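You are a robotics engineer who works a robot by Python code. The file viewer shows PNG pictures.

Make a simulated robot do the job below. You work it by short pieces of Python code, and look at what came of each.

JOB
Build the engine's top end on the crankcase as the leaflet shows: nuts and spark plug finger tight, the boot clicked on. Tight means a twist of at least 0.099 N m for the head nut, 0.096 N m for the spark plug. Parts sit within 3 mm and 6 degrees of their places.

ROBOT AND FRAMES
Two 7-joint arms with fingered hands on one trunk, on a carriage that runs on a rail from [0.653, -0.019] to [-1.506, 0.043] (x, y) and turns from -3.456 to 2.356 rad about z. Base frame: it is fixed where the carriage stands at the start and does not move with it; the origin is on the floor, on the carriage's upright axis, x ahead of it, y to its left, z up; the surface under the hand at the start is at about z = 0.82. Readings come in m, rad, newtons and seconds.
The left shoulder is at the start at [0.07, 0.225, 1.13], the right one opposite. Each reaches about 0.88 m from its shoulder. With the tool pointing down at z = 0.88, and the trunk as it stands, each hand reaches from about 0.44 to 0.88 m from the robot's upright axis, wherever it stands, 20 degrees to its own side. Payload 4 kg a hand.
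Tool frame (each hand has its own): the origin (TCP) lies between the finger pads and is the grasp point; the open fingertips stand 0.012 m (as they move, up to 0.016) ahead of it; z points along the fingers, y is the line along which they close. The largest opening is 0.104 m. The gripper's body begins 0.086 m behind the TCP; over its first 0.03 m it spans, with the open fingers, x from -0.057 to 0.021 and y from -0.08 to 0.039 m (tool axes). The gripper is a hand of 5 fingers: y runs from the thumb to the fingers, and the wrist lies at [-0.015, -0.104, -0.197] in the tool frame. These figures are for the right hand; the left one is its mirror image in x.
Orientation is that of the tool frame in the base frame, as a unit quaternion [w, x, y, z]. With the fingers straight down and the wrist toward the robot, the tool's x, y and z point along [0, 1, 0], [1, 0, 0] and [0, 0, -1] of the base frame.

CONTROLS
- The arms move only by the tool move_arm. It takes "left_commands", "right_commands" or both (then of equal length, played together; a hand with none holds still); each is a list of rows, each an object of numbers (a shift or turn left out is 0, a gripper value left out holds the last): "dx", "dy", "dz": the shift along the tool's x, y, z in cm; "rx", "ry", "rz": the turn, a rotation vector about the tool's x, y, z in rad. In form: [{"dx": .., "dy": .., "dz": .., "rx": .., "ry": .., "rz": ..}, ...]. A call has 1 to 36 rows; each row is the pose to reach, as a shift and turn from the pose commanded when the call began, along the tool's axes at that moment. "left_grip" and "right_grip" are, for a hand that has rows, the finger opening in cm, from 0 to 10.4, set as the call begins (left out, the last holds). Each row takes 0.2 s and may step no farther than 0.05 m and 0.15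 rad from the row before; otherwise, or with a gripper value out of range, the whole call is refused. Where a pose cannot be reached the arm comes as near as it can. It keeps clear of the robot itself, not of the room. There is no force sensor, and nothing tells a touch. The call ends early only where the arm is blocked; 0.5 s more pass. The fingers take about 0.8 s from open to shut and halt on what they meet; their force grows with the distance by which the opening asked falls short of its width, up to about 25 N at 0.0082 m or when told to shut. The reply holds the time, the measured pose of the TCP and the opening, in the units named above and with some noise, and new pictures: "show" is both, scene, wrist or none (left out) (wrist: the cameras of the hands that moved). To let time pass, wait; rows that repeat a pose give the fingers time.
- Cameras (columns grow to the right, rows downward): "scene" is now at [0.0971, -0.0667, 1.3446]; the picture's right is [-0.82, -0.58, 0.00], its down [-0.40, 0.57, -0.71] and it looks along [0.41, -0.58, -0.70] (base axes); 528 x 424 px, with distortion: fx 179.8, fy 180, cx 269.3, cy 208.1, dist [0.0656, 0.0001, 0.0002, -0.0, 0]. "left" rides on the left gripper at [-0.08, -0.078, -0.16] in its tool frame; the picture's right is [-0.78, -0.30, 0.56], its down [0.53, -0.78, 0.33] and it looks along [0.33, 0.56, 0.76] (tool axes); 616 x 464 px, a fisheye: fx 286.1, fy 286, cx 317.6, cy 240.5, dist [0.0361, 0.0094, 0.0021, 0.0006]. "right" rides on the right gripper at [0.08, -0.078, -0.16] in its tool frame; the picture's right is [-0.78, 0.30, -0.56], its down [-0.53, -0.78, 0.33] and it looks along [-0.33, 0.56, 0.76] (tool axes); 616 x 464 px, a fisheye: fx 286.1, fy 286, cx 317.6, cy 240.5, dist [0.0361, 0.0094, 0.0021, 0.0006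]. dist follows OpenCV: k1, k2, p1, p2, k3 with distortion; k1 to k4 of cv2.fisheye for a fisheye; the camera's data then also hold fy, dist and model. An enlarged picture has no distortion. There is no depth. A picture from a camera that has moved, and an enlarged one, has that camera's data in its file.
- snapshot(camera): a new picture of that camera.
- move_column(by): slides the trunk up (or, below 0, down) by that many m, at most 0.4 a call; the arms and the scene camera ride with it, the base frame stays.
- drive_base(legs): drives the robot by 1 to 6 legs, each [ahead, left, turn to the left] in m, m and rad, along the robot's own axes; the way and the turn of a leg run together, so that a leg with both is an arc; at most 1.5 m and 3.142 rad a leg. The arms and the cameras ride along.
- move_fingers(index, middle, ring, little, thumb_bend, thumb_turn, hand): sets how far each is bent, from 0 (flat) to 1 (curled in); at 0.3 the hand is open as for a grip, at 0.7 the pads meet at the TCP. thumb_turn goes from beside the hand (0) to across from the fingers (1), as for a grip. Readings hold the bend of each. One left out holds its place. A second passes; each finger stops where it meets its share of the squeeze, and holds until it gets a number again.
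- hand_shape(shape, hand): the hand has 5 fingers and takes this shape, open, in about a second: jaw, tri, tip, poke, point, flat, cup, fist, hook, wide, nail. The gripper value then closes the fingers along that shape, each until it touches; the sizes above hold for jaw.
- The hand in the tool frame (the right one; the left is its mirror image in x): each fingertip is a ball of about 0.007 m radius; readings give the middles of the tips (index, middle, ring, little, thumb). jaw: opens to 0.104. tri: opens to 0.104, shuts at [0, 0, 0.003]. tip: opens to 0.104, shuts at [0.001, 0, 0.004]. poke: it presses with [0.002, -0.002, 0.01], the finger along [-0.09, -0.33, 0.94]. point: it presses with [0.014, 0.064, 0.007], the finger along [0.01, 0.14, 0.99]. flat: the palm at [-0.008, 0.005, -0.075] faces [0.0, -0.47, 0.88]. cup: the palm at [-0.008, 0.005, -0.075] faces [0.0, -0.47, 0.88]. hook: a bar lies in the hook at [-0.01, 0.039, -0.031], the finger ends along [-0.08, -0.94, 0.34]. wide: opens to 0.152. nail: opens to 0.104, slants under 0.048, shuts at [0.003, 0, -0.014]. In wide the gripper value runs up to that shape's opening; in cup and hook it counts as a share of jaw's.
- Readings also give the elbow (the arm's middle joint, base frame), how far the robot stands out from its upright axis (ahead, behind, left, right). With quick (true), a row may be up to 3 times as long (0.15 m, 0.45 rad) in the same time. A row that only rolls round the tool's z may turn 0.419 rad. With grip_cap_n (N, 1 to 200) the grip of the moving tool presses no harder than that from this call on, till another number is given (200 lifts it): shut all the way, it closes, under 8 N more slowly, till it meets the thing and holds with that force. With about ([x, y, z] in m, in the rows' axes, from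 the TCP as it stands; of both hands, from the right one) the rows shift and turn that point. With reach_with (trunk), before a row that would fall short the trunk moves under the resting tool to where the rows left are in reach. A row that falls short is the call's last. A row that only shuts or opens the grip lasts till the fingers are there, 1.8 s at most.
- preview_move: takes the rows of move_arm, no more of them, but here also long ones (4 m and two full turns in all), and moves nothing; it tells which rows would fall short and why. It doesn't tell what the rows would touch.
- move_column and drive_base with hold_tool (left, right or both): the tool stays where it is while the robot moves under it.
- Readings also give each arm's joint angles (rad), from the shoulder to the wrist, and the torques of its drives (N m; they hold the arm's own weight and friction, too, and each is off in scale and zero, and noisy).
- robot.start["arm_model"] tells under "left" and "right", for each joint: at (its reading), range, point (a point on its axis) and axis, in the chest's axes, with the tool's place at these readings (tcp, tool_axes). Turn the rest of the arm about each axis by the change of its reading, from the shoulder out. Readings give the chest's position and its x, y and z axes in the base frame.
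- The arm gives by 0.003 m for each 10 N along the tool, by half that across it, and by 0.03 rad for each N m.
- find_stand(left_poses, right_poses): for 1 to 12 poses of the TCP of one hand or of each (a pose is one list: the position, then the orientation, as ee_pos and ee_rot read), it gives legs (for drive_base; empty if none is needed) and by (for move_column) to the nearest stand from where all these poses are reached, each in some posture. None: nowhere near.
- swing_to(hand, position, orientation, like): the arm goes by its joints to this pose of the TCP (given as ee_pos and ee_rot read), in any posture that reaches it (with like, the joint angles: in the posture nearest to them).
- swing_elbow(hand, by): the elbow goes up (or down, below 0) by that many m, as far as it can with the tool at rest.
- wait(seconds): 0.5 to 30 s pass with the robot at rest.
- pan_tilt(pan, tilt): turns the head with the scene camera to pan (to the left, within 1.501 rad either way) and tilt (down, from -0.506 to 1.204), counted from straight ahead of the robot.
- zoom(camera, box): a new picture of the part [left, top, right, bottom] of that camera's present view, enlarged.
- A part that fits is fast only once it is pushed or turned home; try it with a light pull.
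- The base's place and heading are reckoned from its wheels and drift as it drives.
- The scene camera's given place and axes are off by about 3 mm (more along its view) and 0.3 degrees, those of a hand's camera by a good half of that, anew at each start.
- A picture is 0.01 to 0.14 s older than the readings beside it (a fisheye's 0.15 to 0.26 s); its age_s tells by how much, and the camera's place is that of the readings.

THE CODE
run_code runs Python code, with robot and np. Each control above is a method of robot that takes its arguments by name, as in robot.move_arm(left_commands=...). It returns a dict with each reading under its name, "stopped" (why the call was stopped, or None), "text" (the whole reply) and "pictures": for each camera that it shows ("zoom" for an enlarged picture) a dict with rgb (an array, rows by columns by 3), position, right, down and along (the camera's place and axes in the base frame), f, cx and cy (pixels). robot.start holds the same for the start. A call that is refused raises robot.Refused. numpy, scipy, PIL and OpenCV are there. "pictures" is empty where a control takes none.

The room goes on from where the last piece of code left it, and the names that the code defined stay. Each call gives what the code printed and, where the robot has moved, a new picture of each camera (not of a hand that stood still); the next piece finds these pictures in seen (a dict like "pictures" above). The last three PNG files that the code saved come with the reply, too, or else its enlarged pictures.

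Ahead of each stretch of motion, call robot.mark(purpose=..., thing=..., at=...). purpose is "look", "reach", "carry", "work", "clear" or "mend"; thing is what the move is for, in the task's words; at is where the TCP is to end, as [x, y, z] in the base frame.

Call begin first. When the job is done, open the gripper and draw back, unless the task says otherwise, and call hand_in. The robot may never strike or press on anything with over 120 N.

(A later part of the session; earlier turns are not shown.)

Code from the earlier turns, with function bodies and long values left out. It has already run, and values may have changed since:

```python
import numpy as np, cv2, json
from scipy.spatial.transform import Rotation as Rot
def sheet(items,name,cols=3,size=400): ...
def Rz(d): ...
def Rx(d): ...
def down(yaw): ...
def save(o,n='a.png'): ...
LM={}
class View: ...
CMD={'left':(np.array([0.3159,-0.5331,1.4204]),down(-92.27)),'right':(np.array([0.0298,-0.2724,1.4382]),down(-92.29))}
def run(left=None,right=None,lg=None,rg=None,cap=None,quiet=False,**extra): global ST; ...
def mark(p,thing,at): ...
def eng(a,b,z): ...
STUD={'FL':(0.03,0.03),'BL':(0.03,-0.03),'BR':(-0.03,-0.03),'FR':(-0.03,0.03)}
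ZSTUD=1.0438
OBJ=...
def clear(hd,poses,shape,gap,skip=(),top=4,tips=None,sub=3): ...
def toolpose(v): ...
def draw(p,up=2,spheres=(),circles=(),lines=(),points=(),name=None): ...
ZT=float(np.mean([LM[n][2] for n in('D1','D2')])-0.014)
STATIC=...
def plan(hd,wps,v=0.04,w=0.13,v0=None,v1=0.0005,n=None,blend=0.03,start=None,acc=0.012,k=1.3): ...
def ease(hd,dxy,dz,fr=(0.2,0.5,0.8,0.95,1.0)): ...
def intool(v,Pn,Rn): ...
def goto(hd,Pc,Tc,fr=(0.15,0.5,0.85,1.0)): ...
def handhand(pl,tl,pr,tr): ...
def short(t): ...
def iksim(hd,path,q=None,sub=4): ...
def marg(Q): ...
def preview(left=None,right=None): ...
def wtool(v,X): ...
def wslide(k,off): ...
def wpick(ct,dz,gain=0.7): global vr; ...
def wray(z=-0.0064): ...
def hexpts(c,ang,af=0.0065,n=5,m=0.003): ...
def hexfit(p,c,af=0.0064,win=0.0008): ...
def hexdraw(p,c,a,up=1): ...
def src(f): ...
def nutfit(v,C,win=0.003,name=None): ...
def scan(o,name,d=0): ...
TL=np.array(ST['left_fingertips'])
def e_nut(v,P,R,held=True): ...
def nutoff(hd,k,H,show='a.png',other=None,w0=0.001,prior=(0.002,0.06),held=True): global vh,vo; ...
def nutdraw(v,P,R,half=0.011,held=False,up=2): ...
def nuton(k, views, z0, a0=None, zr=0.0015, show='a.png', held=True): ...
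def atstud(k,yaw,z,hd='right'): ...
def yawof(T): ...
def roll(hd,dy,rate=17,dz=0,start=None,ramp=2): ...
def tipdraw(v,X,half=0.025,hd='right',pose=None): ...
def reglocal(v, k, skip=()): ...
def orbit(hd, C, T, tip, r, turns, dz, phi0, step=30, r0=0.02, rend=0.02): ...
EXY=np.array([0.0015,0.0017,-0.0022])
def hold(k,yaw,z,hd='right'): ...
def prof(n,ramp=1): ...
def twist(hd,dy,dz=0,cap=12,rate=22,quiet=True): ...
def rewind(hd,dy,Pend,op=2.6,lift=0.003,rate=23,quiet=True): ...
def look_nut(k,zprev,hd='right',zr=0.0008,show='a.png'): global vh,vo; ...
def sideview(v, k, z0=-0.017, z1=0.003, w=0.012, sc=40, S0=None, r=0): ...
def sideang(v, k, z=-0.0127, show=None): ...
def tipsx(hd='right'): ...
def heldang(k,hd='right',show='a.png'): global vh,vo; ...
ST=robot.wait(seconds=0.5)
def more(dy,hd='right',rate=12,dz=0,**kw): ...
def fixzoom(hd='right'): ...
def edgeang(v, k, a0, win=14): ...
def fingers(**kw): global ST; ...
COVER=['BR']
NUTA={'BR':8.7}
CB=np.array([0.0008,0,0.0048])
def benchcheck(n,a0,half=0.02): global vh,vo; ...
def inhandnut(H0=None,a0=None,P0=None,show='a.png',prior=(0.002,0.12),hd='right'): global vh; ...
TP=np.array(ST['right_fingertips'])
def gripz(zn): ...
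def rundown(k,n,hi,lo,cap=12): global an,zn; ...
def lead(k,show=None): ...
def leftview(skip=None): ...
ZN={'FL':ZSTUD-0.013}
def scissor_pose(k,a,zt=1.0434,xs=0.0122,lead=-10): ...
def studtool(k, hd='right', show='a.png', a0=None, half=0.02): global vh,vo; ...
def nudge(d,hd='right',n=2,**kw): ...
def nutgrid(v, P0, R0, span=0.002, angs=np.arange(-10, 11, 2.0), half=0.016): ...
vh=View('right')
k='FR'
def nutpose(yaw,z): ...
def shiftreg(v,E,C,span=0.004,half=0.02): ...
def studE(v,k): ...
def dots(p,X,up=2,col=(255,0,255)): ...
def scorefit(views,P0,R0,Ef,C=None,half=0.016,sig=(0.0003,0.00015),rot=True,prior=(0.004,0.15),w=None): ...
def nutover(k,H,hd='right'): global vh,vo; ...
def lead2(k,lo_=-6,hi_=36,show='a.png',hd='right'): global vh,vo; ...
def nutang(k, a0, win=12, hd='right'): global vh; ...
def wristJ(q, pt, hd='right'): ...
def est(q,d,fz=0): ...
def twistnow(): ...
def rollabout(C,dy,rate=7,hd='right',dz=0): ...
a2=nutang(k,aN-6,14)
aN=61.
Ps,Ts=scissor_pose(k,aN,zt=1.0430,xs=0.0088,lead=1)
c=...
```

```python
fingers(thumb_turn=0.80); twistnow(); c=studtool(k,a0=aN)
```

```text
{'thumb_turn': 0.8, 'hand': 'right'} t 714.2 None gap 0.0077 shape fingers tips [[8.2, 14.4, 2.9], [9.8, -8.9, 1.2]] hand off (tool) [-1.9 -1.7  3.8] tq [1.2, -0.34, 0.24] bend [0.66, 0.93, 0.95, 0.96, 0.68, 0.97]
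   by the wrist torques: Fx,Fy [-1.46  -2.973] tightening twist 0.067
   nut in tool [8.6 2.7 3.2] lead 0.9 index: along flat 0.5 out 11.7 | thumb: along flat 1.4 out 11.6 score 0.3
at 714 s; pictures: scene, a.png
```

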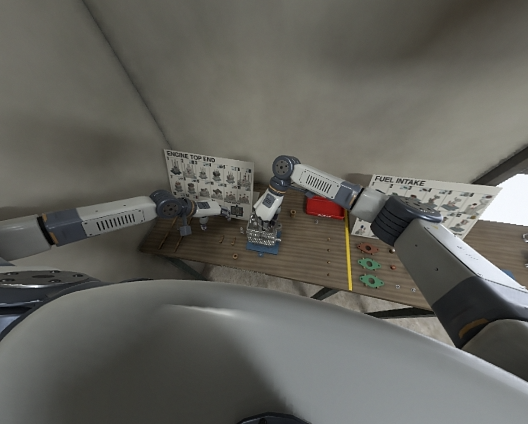

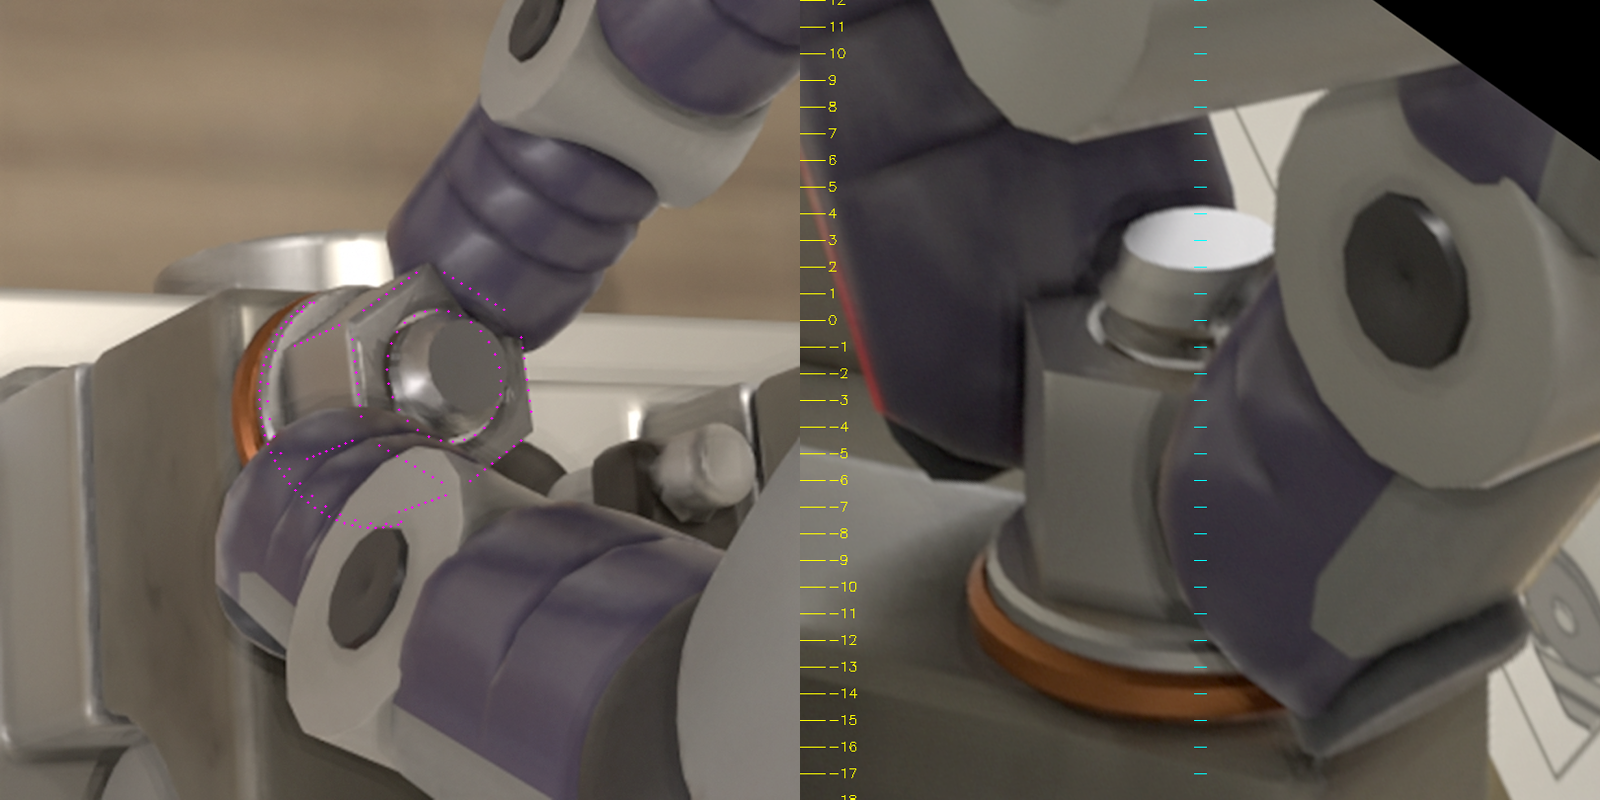

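```python
run(right=[CMD['right']],cap=40,quiet=True); print(ST['t'],tipsx(),ST['right_finger_gap'],ST['right_joint torques'][4:])
fingers(thumb_turn=0.79); twistnow(); c=studtool(k,a0=aN)
```

```text
714.9 [[7.5, 10.2, 2.0], [24.3, 5.0, -5.9]] 0.0048 [0.2, -0.06, 0.08]
{'thumb_turn': 0.79, 'hand': 'right'} t 715.9 None gap 0.0069 shape fingers tips [[7.2, 8.4, 1.8], [27.1, 10.0, -7.9]] hand off (tool) [-0.9  3.8  1.8] tq [-0.03, -0.1, -0.03] bend [0.7, 0.93, 0.95, 0.96, 0.82, 0.87]
   by the wrist torques: Fx,Fy [0.203 3.109] tightening twist -0.057
   nut in tool [ 8.2 -3.   3.1] lead 0.9 index: along flat 1.2 out 11.4 | thumb: along flat 18.7 out -13.3 score 0.25
at 716 s; pictures: scene, right, a.png
```

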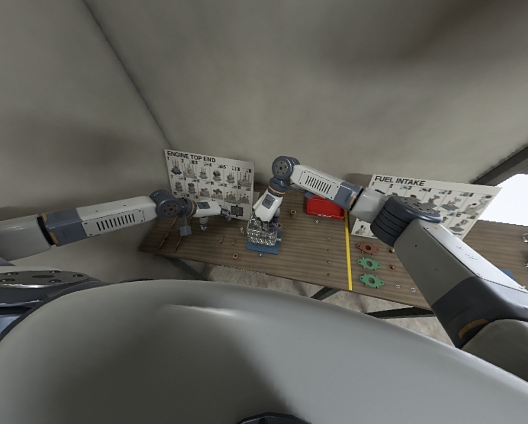

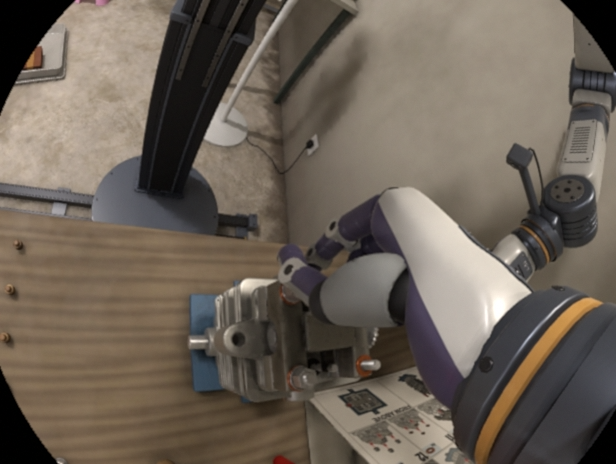

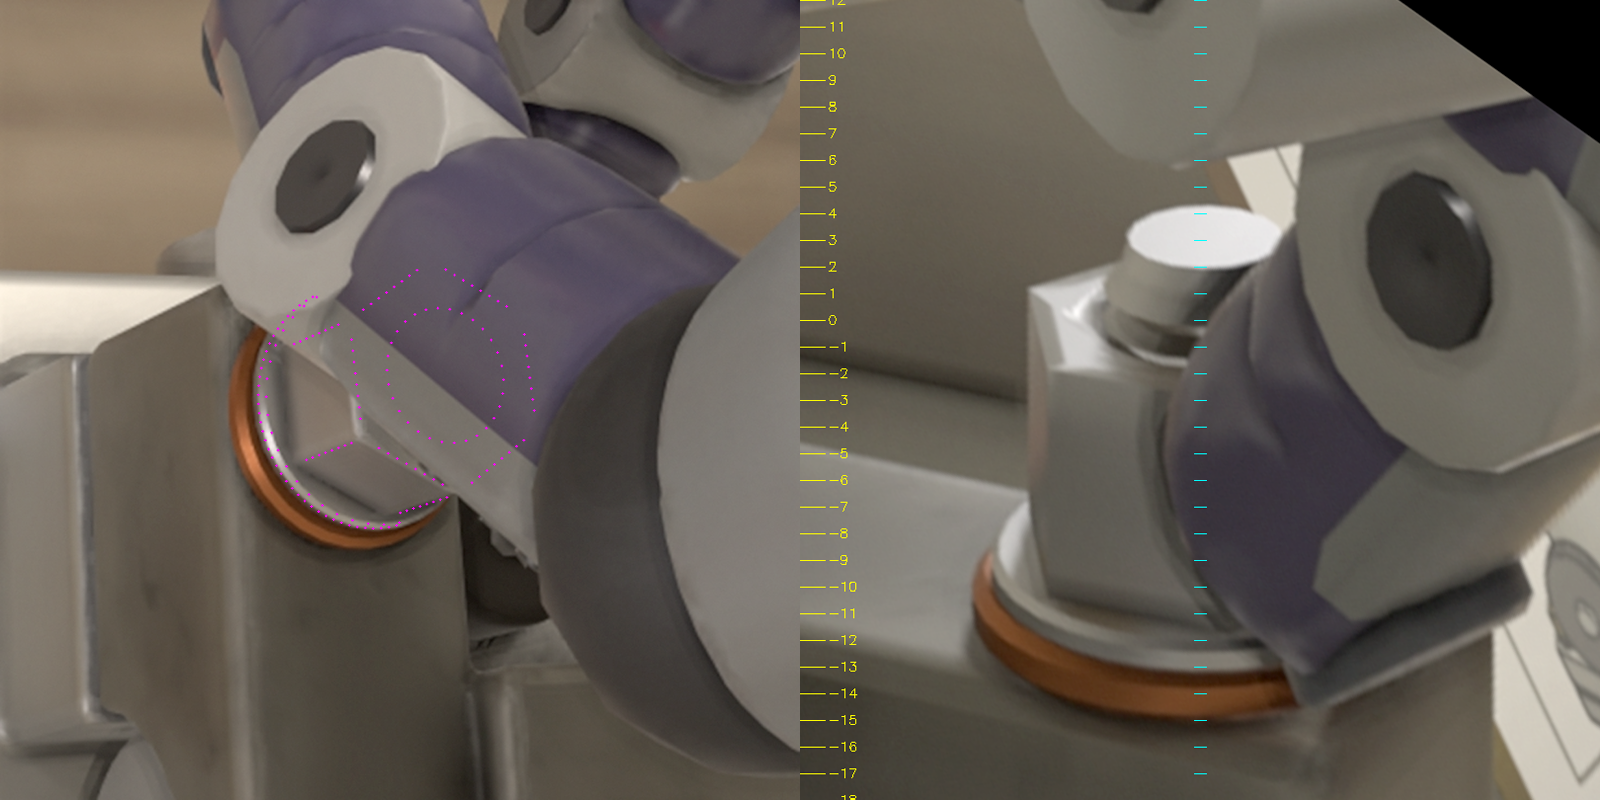

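```python
mark('clear','head nut',CMD['right'][0]+EXY)
fingers(index=0.58,thumb_bend=0.56,thumb_turn=0.84); NUTA['FR']=nutang(k,60,6)%60
COVER.append('FR'); ZN['FR']=ZSTUD-0.0131; OBJ['nutFR']=('cyl',eng(*STUD['FR'],0)[:2],0.008,1.03,1.0416)
n='N3'; Tg=down(-52.5); Pg=np.r_[LM[n][:2],ZT+0.0092]-Tg@CB; Ph=Pg+[0,0,0.028]; P,T=CMD['right']
path=plan('right',[(P+[0,0,0.035],T,0.02),(np.r_[0.34,-0.50,1.06],down(5),0.08),(Ph-EXY+[0.005,0.005,0.06],down(-46),0.05),(Ph-EXY,Tg)],v=0.045,w=0.14,v0=0.006)
print(len(path),Pg, clear('right',path[3:],'tip',0.023,skip=('N3',)), clear('right',[(Pg,Tg)],'tip',0.023,skip=('N3','table')))
Q,wv=iksim('right',path+[(Pg,Tg)]); print(wv,marg(Q),np.round(Q[-1],2)); print(short(preview(right=path+[(Pg-EXY,Tg)])))
st=[hold('BL',y,1.046) for y in range(-50,90,10)]; p2=plan('right',[(np.r_[0.36,-0.54,1.08],down(-50)),st[0]],start=(Pg,Tg)); Q1,wv=iksim('right',p2,Q[-1]); Q2,wv=iksim('right',st,Q1[-1]); print(wv); print(np.round(np.c_[range(-50,90,10),Q2],2)[-5:])
st2=[hold('BL',y,1.046) for y in range(-50,-140,-10)]; Q3,wv=iksim('right',st2,Q1[-1]); print(wv); print(np.round(np.c_[range(-50,-140,-10),Q3],2)[-4:])
print([handhand(CMD['left'],TL,p,TP) for p in st2[-3:]], clear('right',st+st2,'tip',0.009,tips=TP,skip=('studBL',),sub=1))
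```

```text
{'index': 0.58, 'thumb_bend': 0.56, 'thumb_turn': 0.84, 'hand': 'right'} t 717.0 None gap 0.0396 shape fingers tips [[6.0, 24.2, 4.4], [21.4, -28.0, 2.0]] hand off (tool) [-0.5  0.2  2.2] tq [0.63, -0.08, 0.05] bend [0.57, 0.93, 0.95, 0.96, 0.56, 0.88]
   nut angle 60.3 score 0.441
20 [ 0.2456 -0.6043  0.8331] [(16.6, 'tray', 'f0'), (24.2, 'studFR', 'f0'), (24.9, 'nutFR', 'f0'), (34.2, 'table', 'f0')] [(10.3, 'tray', 'f0'), (70.6, 'peg3', 'thumb'), (76.9, 'guidehold', 'f0'), (91.4, 'leaflet2', 'palm')]
0.0 [1.85 0.5  1.17 0.86 1.14 0.49 1.44] [ 0.7   0.38 -1.22  0.89  1.16 -0.44 -0.34]
every row is in reach
0.0
[[40.    1.05 -0.05 -1.3   0.98  1.62 -1.38 -1.42]
 [50.    1.08 -0.11 -1.31  0.86  1.65 -1.48 -1.61]
 [60.    1.11 -0.19 -1.33  0.73  1.66 -1.58 -1.8 ]
 [70.    1.14 -0.28 -1.36  0.58  1.66 -1.67 -2.  ]
 [80.    1.17 -0.39 -1.39  0.39  1.64 -1.75 -2.22]]
0.0
[[-100.      0.65   -0.11   -1.2     1.52   -0.06   -1.71    1.3 ]
 [-110.      0.64   -0.17   -1.18    1.46   -0.12   -1.79    1.42]
 [-120.      0.63   -0.24   -1.15    1.38   -0.17   -1.87    1.54]
 [-130.      0.63   -0.3    -1.11    1.29   -0.22   -1.94    1.65]]
[(np.float64(89.5), 'wrist', 'camera'), (np.float64(90.7), 'wrist', 'camera'), (np.float64(95.9), 'camera', 'wrist')] [(7.0, 'bridge', 'thumb'), (7.5, 'railL', 'f0'), (10.5, 'adjust', 'thumb'), (17.9, 'sprocket', 'f0')]
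at 717 s; pictures: scene, right, 7632_zoom.png, 7633_zoom.png, 7634_zoom.png
```

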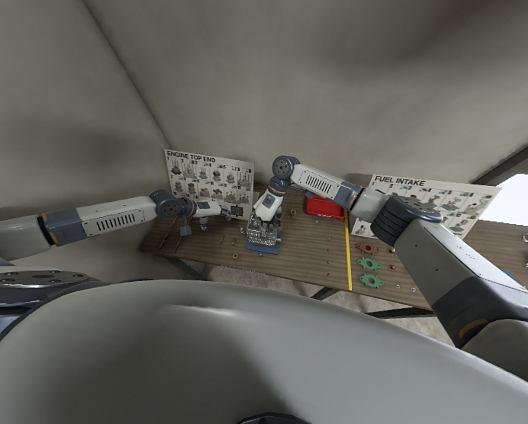

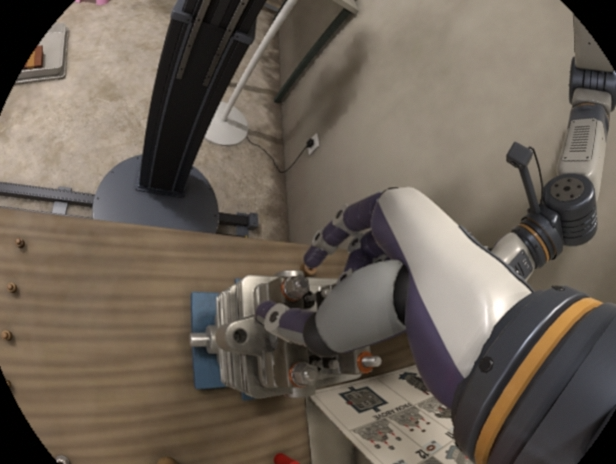

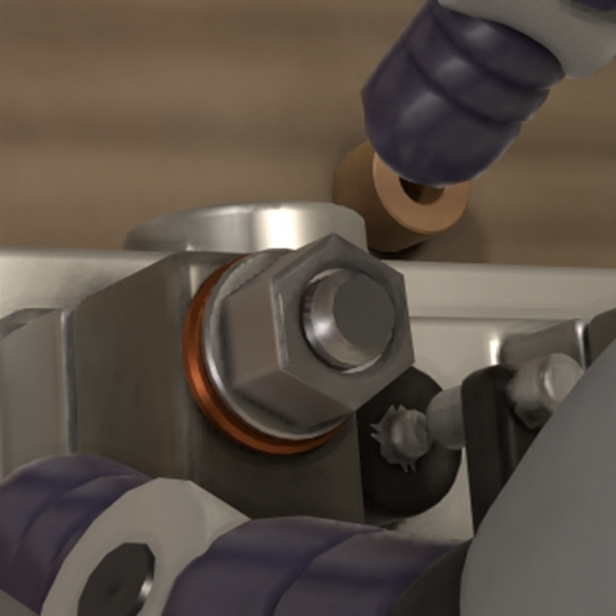

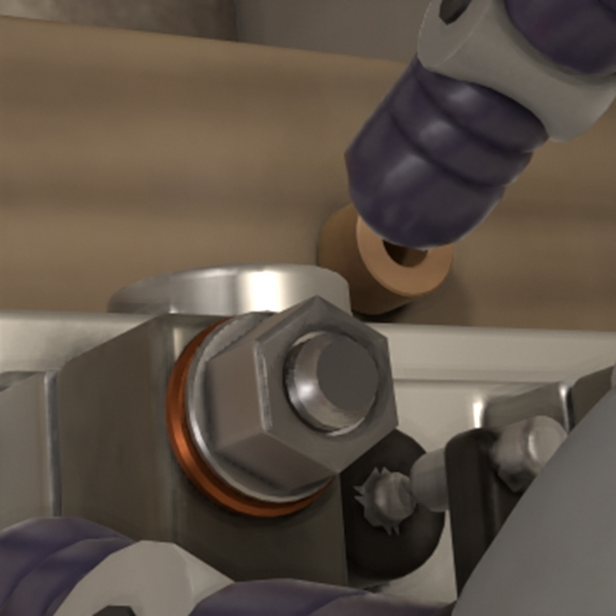

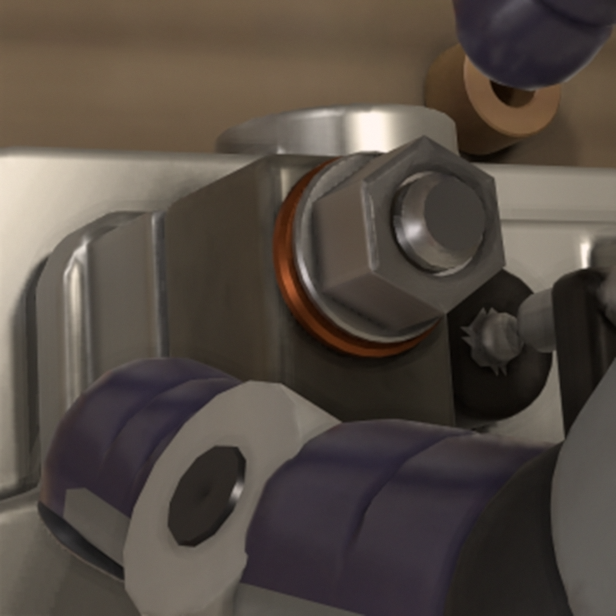

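```python
mark('reach','head nut',Pg)
run(right=path+[path[-1]],rg=2.3,cap=200)
print(tipsx()); dN=benchcheck('N3',7.5)
```

```text
t 721.3
right at [ 0.2451 -0.6057  0.8611] err mm [ 1.   0.3 -2.2] rot mrad [ 0.6 -1.9 -0.9] gap 0.0245 q [0.716, 0.442, -1.22, 1.014, 1.08, -0.492, -0.22] elbow [0.0365, -0.2825, 1.2038] chest z 1.4389
  > right joints allow a turn about the tool's z of: [0.0, 0.0]
[[0.2, 18.0, 4.4], [0.2, -19.0, 1.3]]
edges [('right', 161, 0.07)]
nut from the balls middle [  0.63   0.76 -28.71] in tool [ 1.73 -0.2  33.51] angle 7.2
at 721 s; pictures: scene, right, a.png
```

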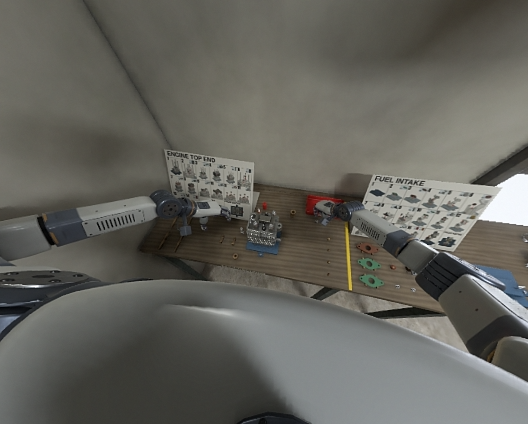

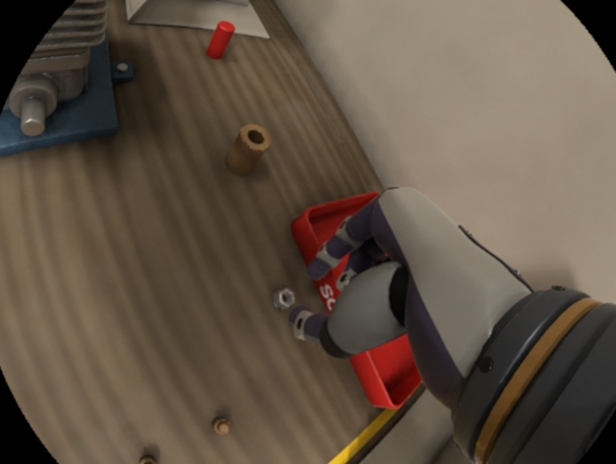

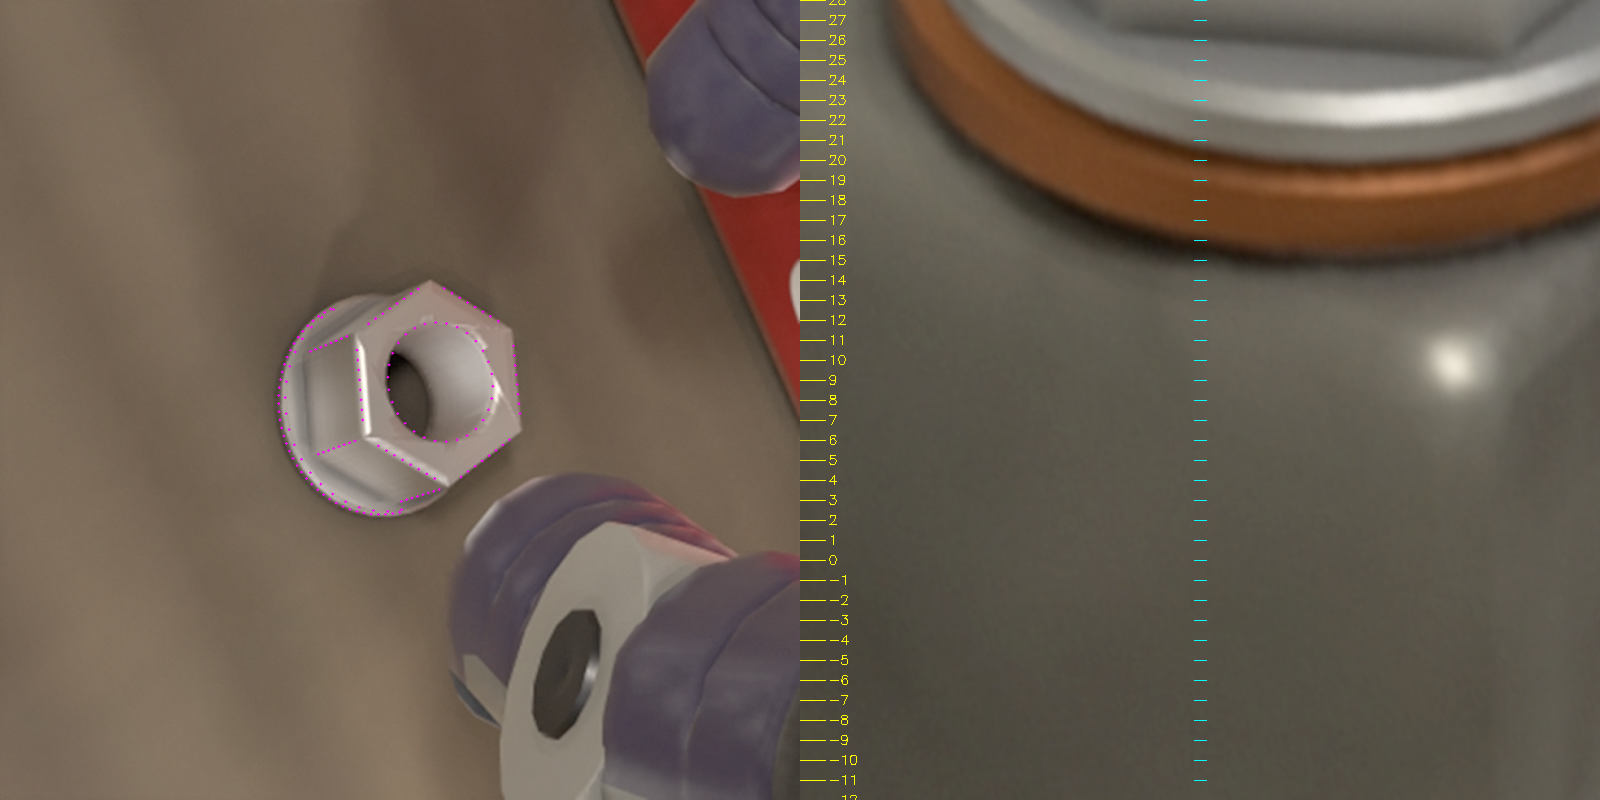

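```python
o=OBJ['tray']; c,R,hs=o[1],o[2],o[3]; L=[]
for z in (-1,1):
    cs=[c+R@(hs*[sx,sy,z]) for sx,sy in((-1,-1),(1,-1),(1,1),(-1,1))]; L+=[(cs[i],cs[(i+1)%4]) for i in range(4)]
save(draw(vh.look(np.array([0.25,-0.64,0.84]),0.08),1,lines=L),'a.png')
```

```text
at 721 s; pictures: a.png
```

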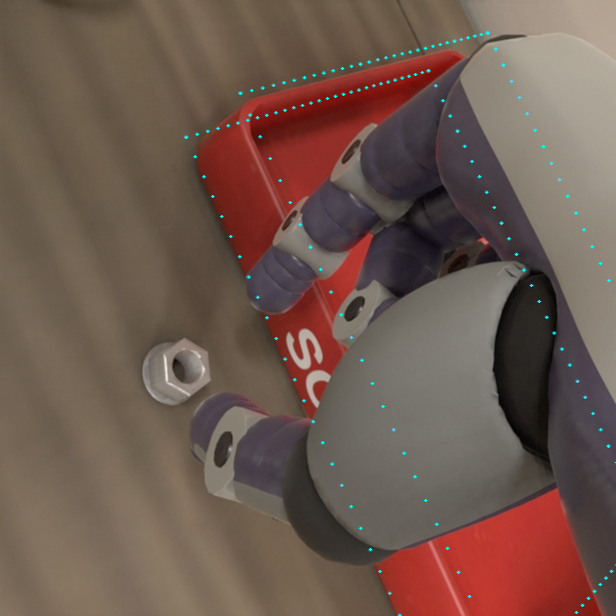

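```python
run(right=ease('right',[0.0002,0.0003],-0.0274,fr=(0.15,0.42,0.7,0.88,0.97,1.0)))
print(tipsx())
vh=View('right'); P,T=toolpose(vh); Pn,Rn,s=nutgrid(vh,np.r_[LM['N3'][:2],ZT],Rz(-52.5),0.003); H_=intool(vh,Pn,Rn); save(nutdraw(vh,Pn,Rn,0.03),'a.png')
if abs(H_[0][0]-0.0004)<0.0018 and abs(H_[0][1])<0.003:
    run(right=[CMD['right']],rg=0,cap=10); print(tipsx())
    vh=View('right'); P,T=toolpose(vh); Pn,Rn,s=nutgrid(vh,Pn,Rn); 
    Pn,Rn=edgefitv([vh],Pn,Rn,lambda v,P,R:e_nut(v,P,R),wins=(0.0004,0.0003,0.0002),prior=(0.0005,0.05),occ=False,half=0.016,tile=0.016); HNUT=intool(vh,Pn,Rn); save(nutdraw(vh,Pn,Rn,0.016),'b.png')
```

```text
t 722.7
right at [ 0.2448 -0.6049  0.8334] err mm [ 0.5  0.8 -2.5] rot mrad [ 0.6 -1.9 -0.9] gap 0.0245 q [0.698, 0.38, -1.218, 0.881, 1.18, -0.435, -0.361] elbow [0.056, -0.2811, 1.1951] chest z 1.4389
  > right joints allow a turn about the tool's z of: [0.0, 0.0]
[[0.2, 18.0, 4.4], [0.2, -19.0, 1.3]]
part in tool [ 1.4  -1.71 15.17] tilt deg [0. 0.] yaw -52.5
t 724.3
right at [ 0.2451 -0.6047  0.8334] err mm [ 0.8  1.  -2.5] rot mrad [0. 0. 1.] gap 0.0106 q [0.698, 0.38, -1.218, 0.883, 1.178, -0.436, -0.36] elbow [0.056, -0.2811, 1.1951] chest z 1.4389
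  > right joints allow a turn about the tool's z of: [0.0, 0.0]
[[1.1, 10.1, 4.9], [-1.2, -13.5, 1.5]]
edges [('right', 91, 0.052)]
part in tool [ 1.1  -1.3  14.57] tilt deg [-1.94  2.62] yaw -49.91
at 724 s; pictures: scene, right, a.png, b.png
```

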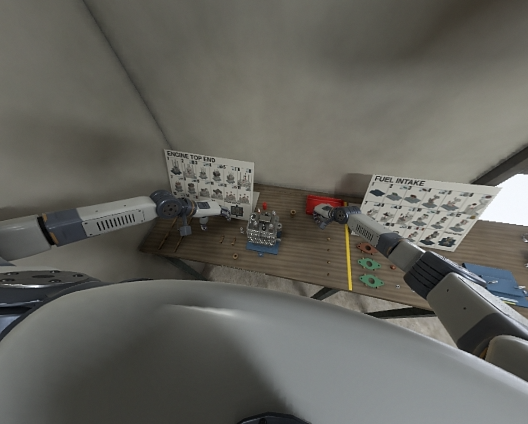

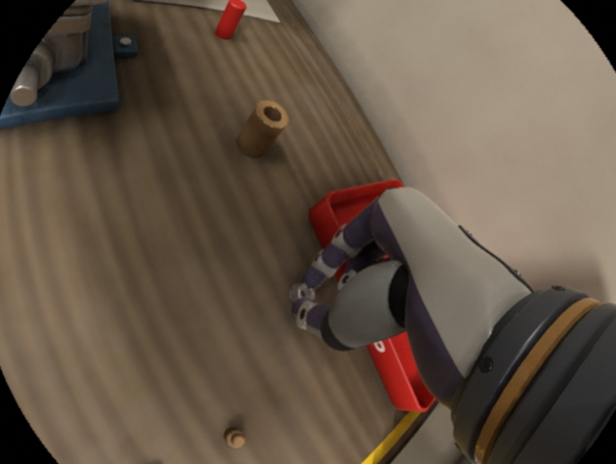

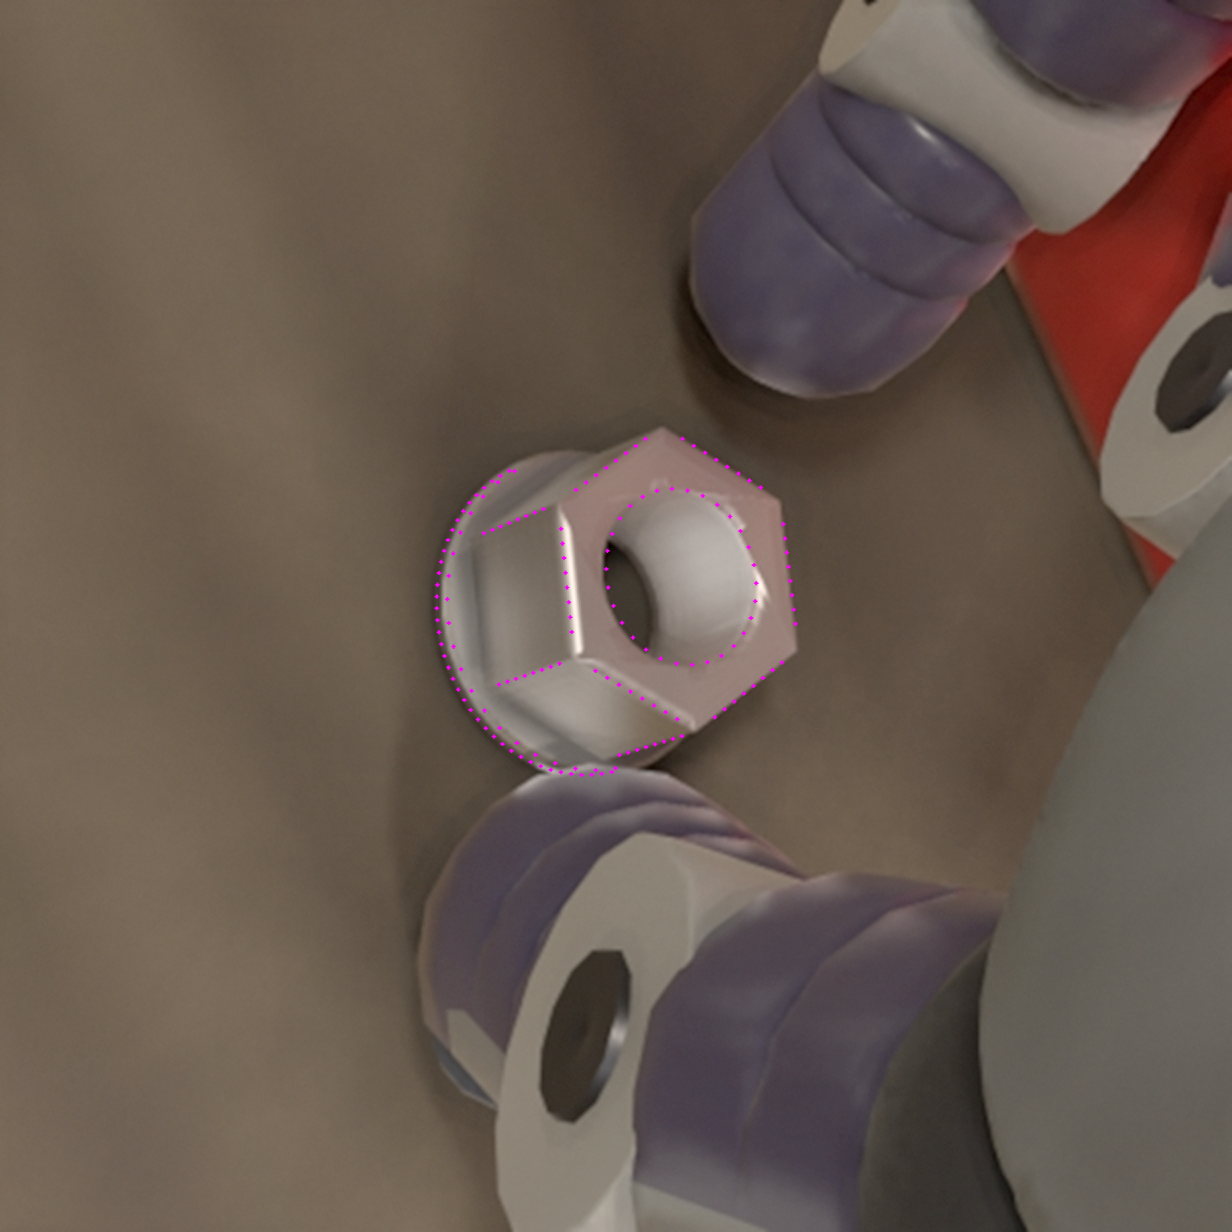

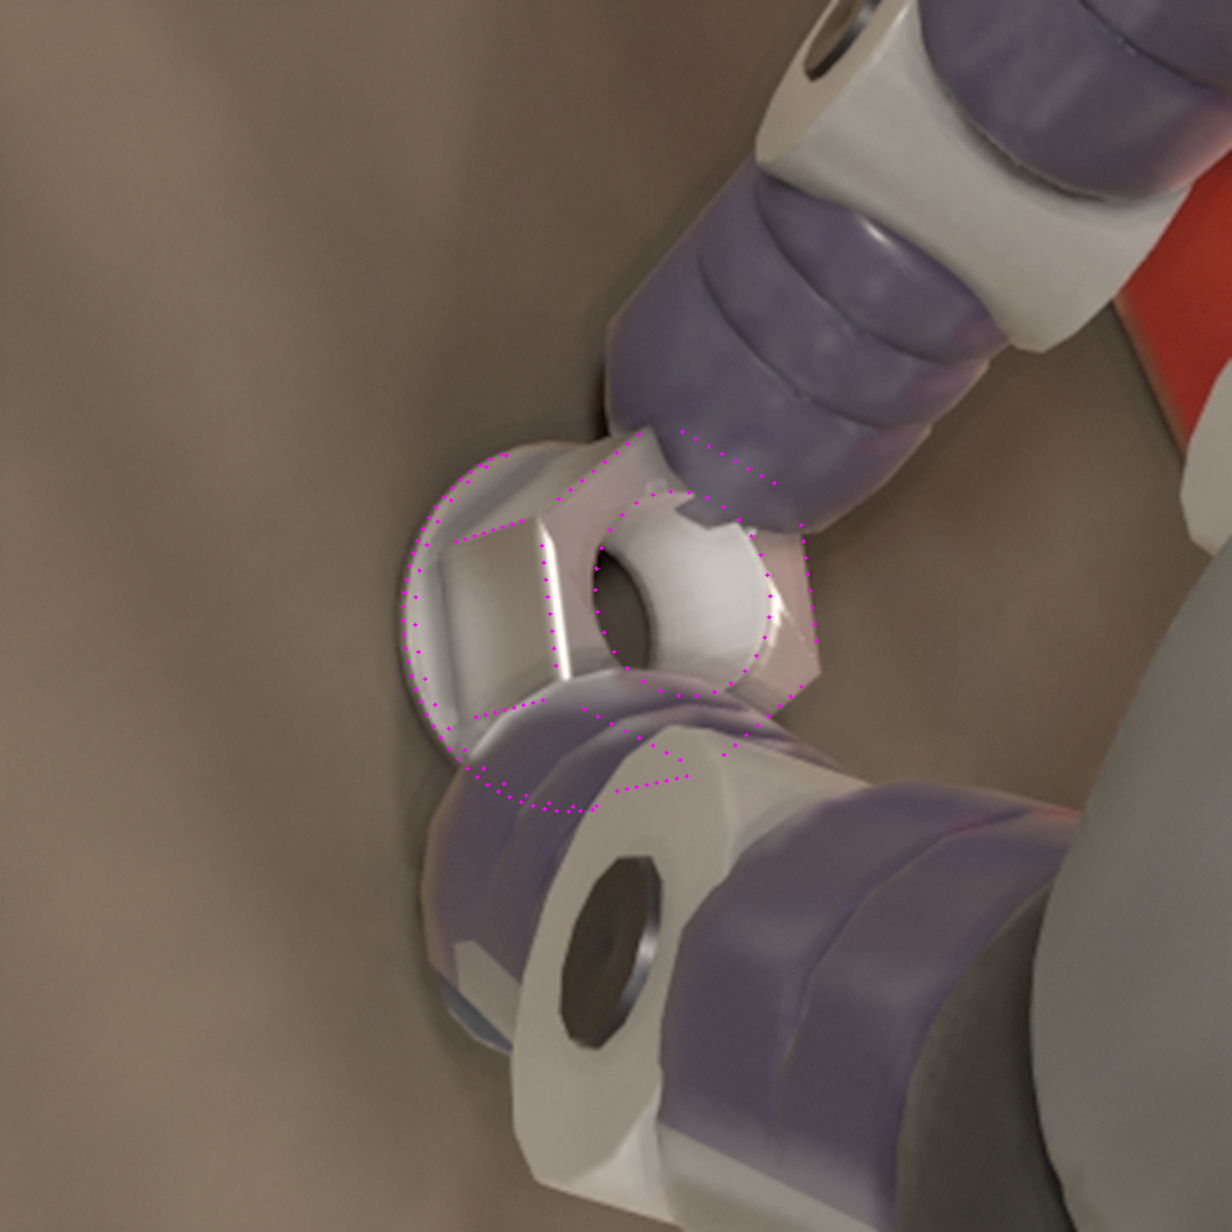

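```python
STATIC.remove('N3'); OBJ.pop('N3'); k='BL'; S=eng(*STUD[k],ZSTUD)
mark('carry','head nut',S+[0,0,0.006])
run(right=ease('right',[0,0],0.016,fr=(0.15,0.5,1.0)),quiet=True); print(ST['t'],tipsx(),ST['right_finger_gap'])
vh=View('right'); P,T=toolpose(vh); Pn,Rn,s=nutgrid(vh,P+T@HNUT[0],T@HNUT[1])
Pn,Rn=edgefitv([vh],Pn,Rn,lambda v,P,R:e_nut(v,P,R),wins=(0.0004,0.0003,0.0002),prior=(0.0005,0.05),occ=False,half=0.016,tile=0.016); H2=intool(vh,Pn,Rn); sheet([nutdraw(vh,Pn,Rn,0.016)],'b.png',1,800)
```

```text
725.3 [[2.4, 3.8, 0.6], [0.5, -8.9, 1.8]] 0.0092
edges [('right', 63, 0.068)]
part in tool [ 2.32 -4.59 14.69] tilt deg [-1.29 -2.3 ] yaw -62.65
at 725 s; pictures: scene, right, b.png
```

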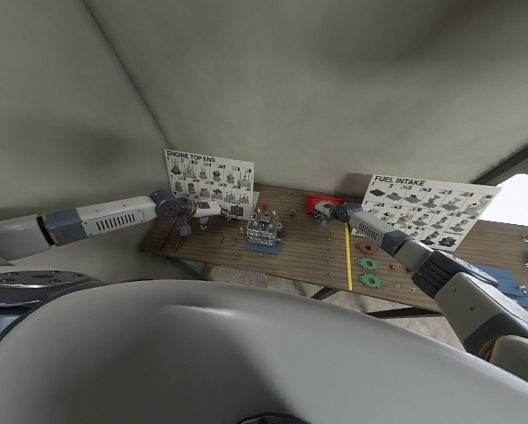

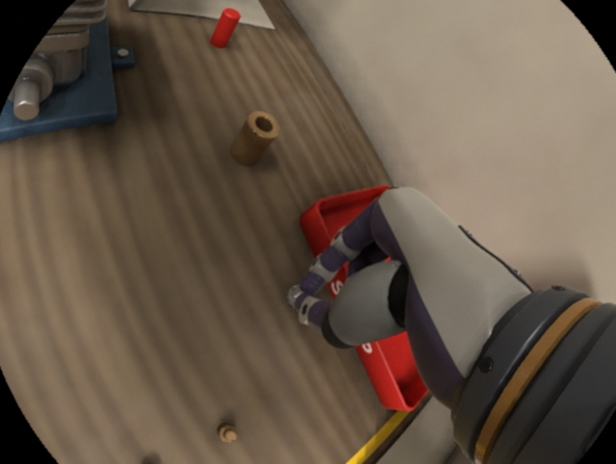

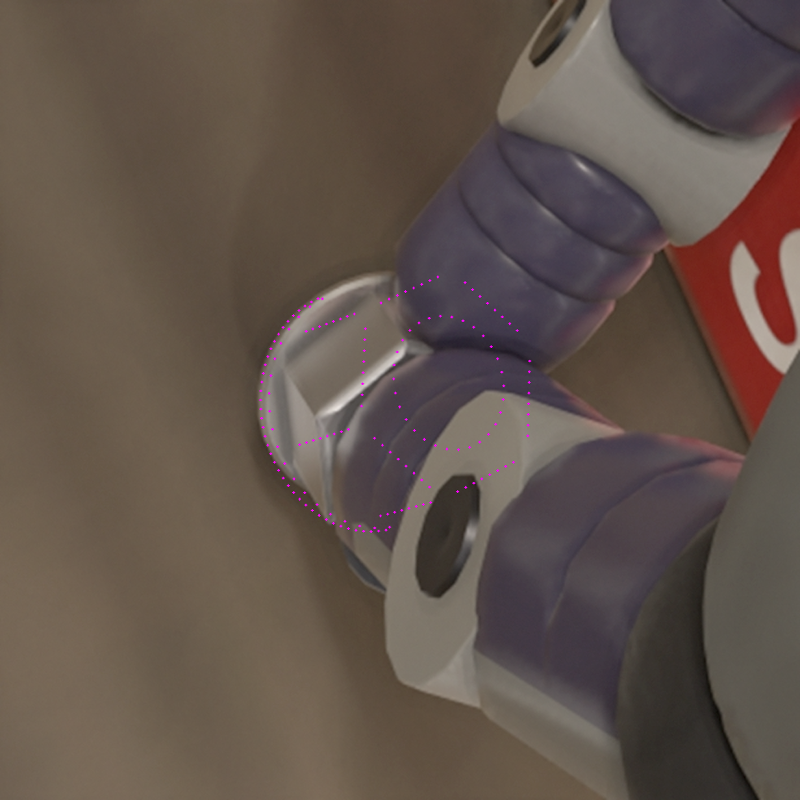

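```python
vh=View('right'); P,T=toolpose(vh); print(P)
sheet([draw(vh.look(np.r_[LM['N3'][:2],ZT+0.012],0.03),2)],'b.png',1,1000)
vs=View('scene'); sheet([draw(vs.look(np.r_[LM['N3'][:2],ZT+0.012],0.04),2)],'c.png',1,700)
```

```text
[ 0.2452 -0.6069  0.8515]
at 725 s; pictures: b.png, c.png
```

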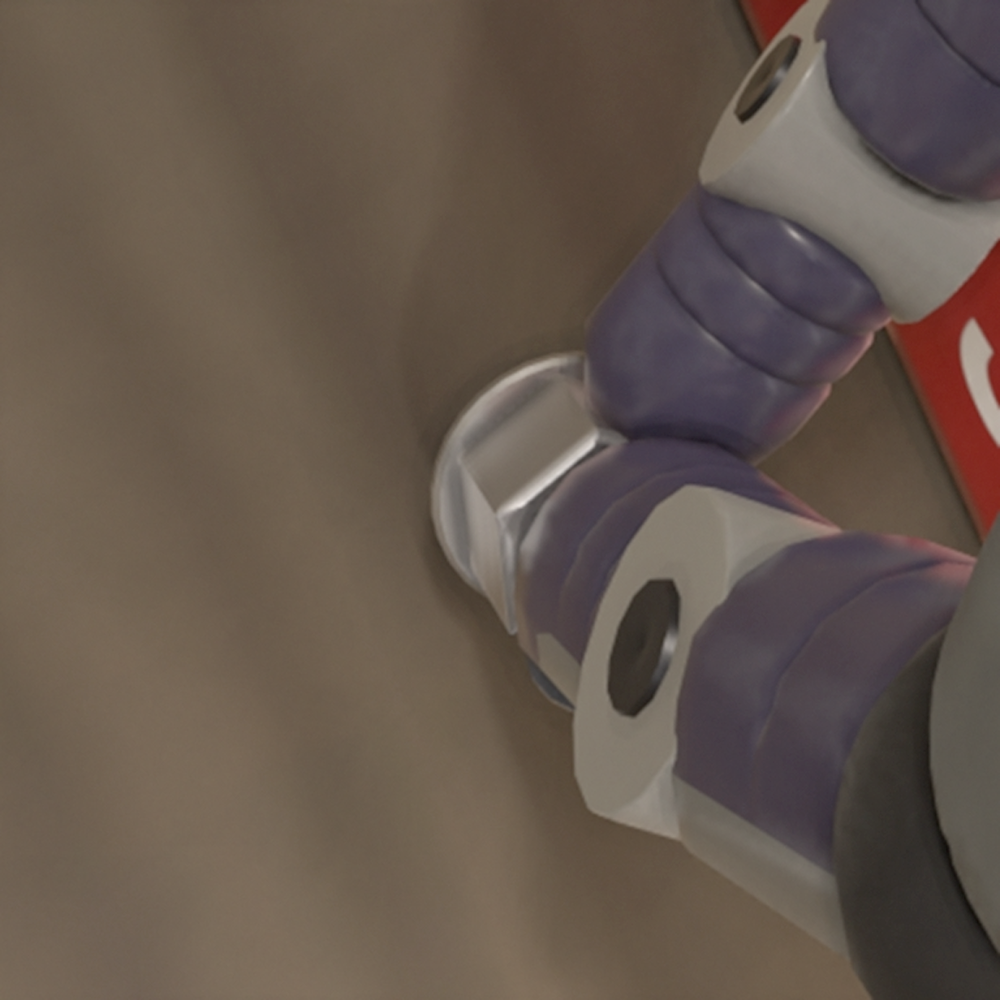

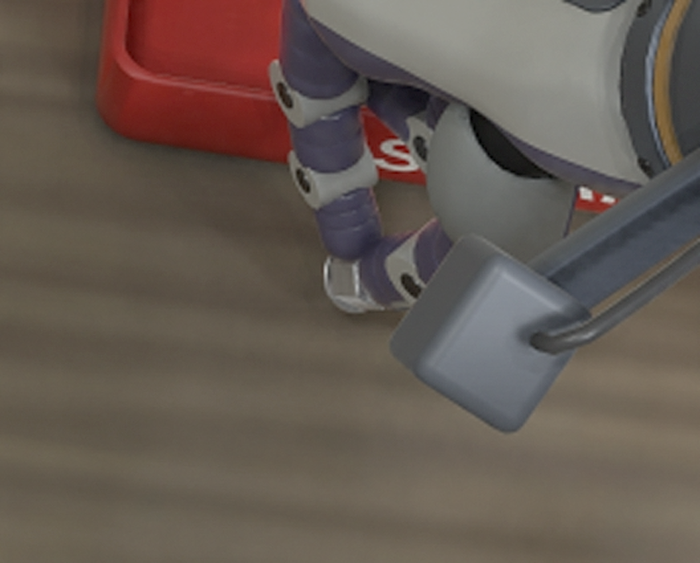

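```python
p0=P+T@H2[0]; d=(p0-vh.o); ims=[]
for z in (ZT,ZT+0.008,ZT+0.016):
    P0=vh.o+d*(z-vh.o[2])/d[2]; Pn,Rn,s=nutgrid(vh,P0,Rz(0),0.002,np.arange(0,60,3.)); print(round(z-ZT,3),np.round(Pn,4),round(np.degrees(np.arctan2(Rn[1,0],Rn[0,0])),1),s); ims.append(nutdraw(vh,Pn,Rn,0.016)); ims.append(nutdraw(vs,Pn,Rn,0.03))
sheet(ims[::2]+ims[1::2],'a.png',3,520)
```

```text
0.0 [ 0.2434 -0.6125  0.8188] 18.0 0.254
0.008 [ 0.2437 -0.6077  0.8269] 57.0 0.26
0.016 [ 0.2443 -0.6031  0.8352] 51.0 0.263
at 725 s; pictures: a.png
```

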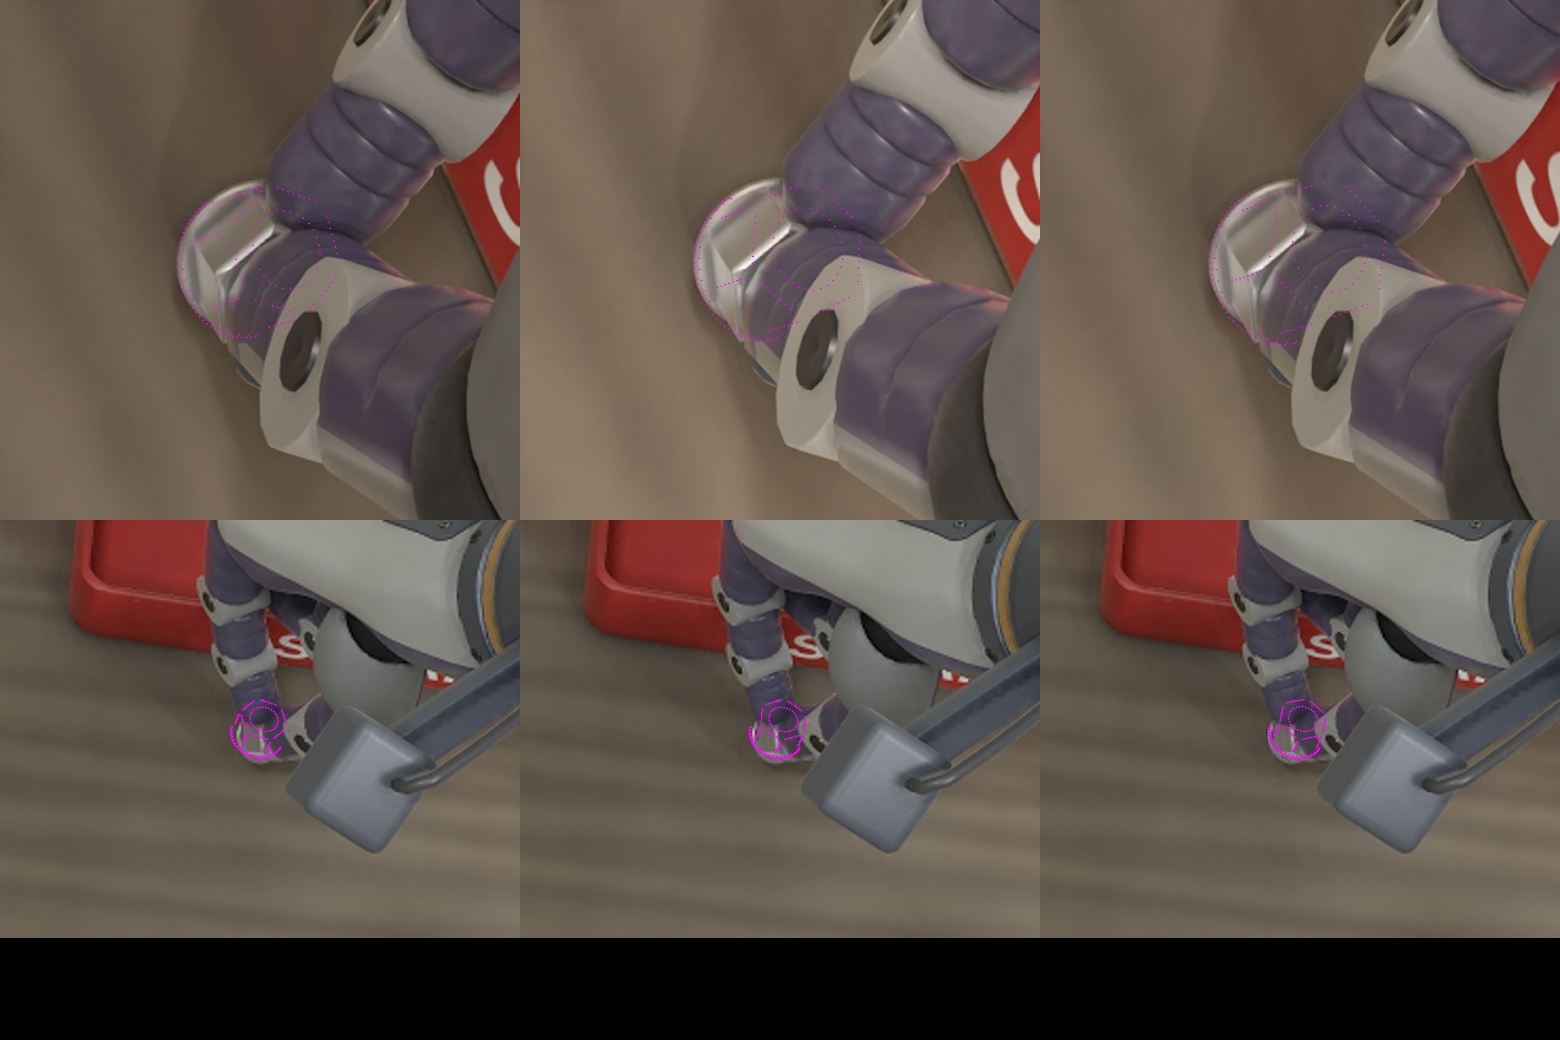

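```python
res=[]
for tx in (10,20,30,40,50):
  for ty in (-20,-10,0,10,20):
    R0=T@Rx(0)@Rot.from_rotvec(np.radians([-tx,ty,0])).as_matrix()@np.diag([1,-1,-1.])
    P0=P+T@np.array([0.001,-0.001,0.0145]); P0=vh.o+(p0-vh.o)/np.linalg.norm(p0-vh.o)*np.linalg.norm(P0-vh.o)
    for sg in (1,-1):
        R0=T@Rot.from_rotvec(np.radians([sg*tx,ty,0])).as_matrix()@np.diag([1,-1,-1.])
        if (T.T@R0)[1,2]>0: continue
        Pn,Rn,s=nutgrid(vh,P0,R0,0.0016,np.arange(0,60,6.)); res.append((s,tx,ty,Pn,Rn))
res.sort(key=lambda r:-r[0]); print([r[:3] for r in res[:6]])
Pn,Rn,s=scorefit([vh],res[0][3],res[0][4],lambda v,P,R:e_nut(v,P,R,False),prior=(0.002,0.3)); H3=intool(vh,Pn,Rn); print(s,np.round(H3[1][:,2],2))
sheet([nutdraw(vh,Pn,Rn,0.016),nutdraw(vs,Pn,Rn,0.03)],'a.png',2,750)
```

```text
[(0.312, 20, -20), (0.309, 30, 10), (0.3, 30, -10), (0.299, 20, -10), (0.294, 20, 0), (0.284, 30, 0)]
part in tool [ 1.43 -3.26 14.87] tilt deg [ 2.04 30.06] yaw 74.51
0.345 [ 0.35 -0.39 -0.85]
at 725 s; pictures: a.png
```

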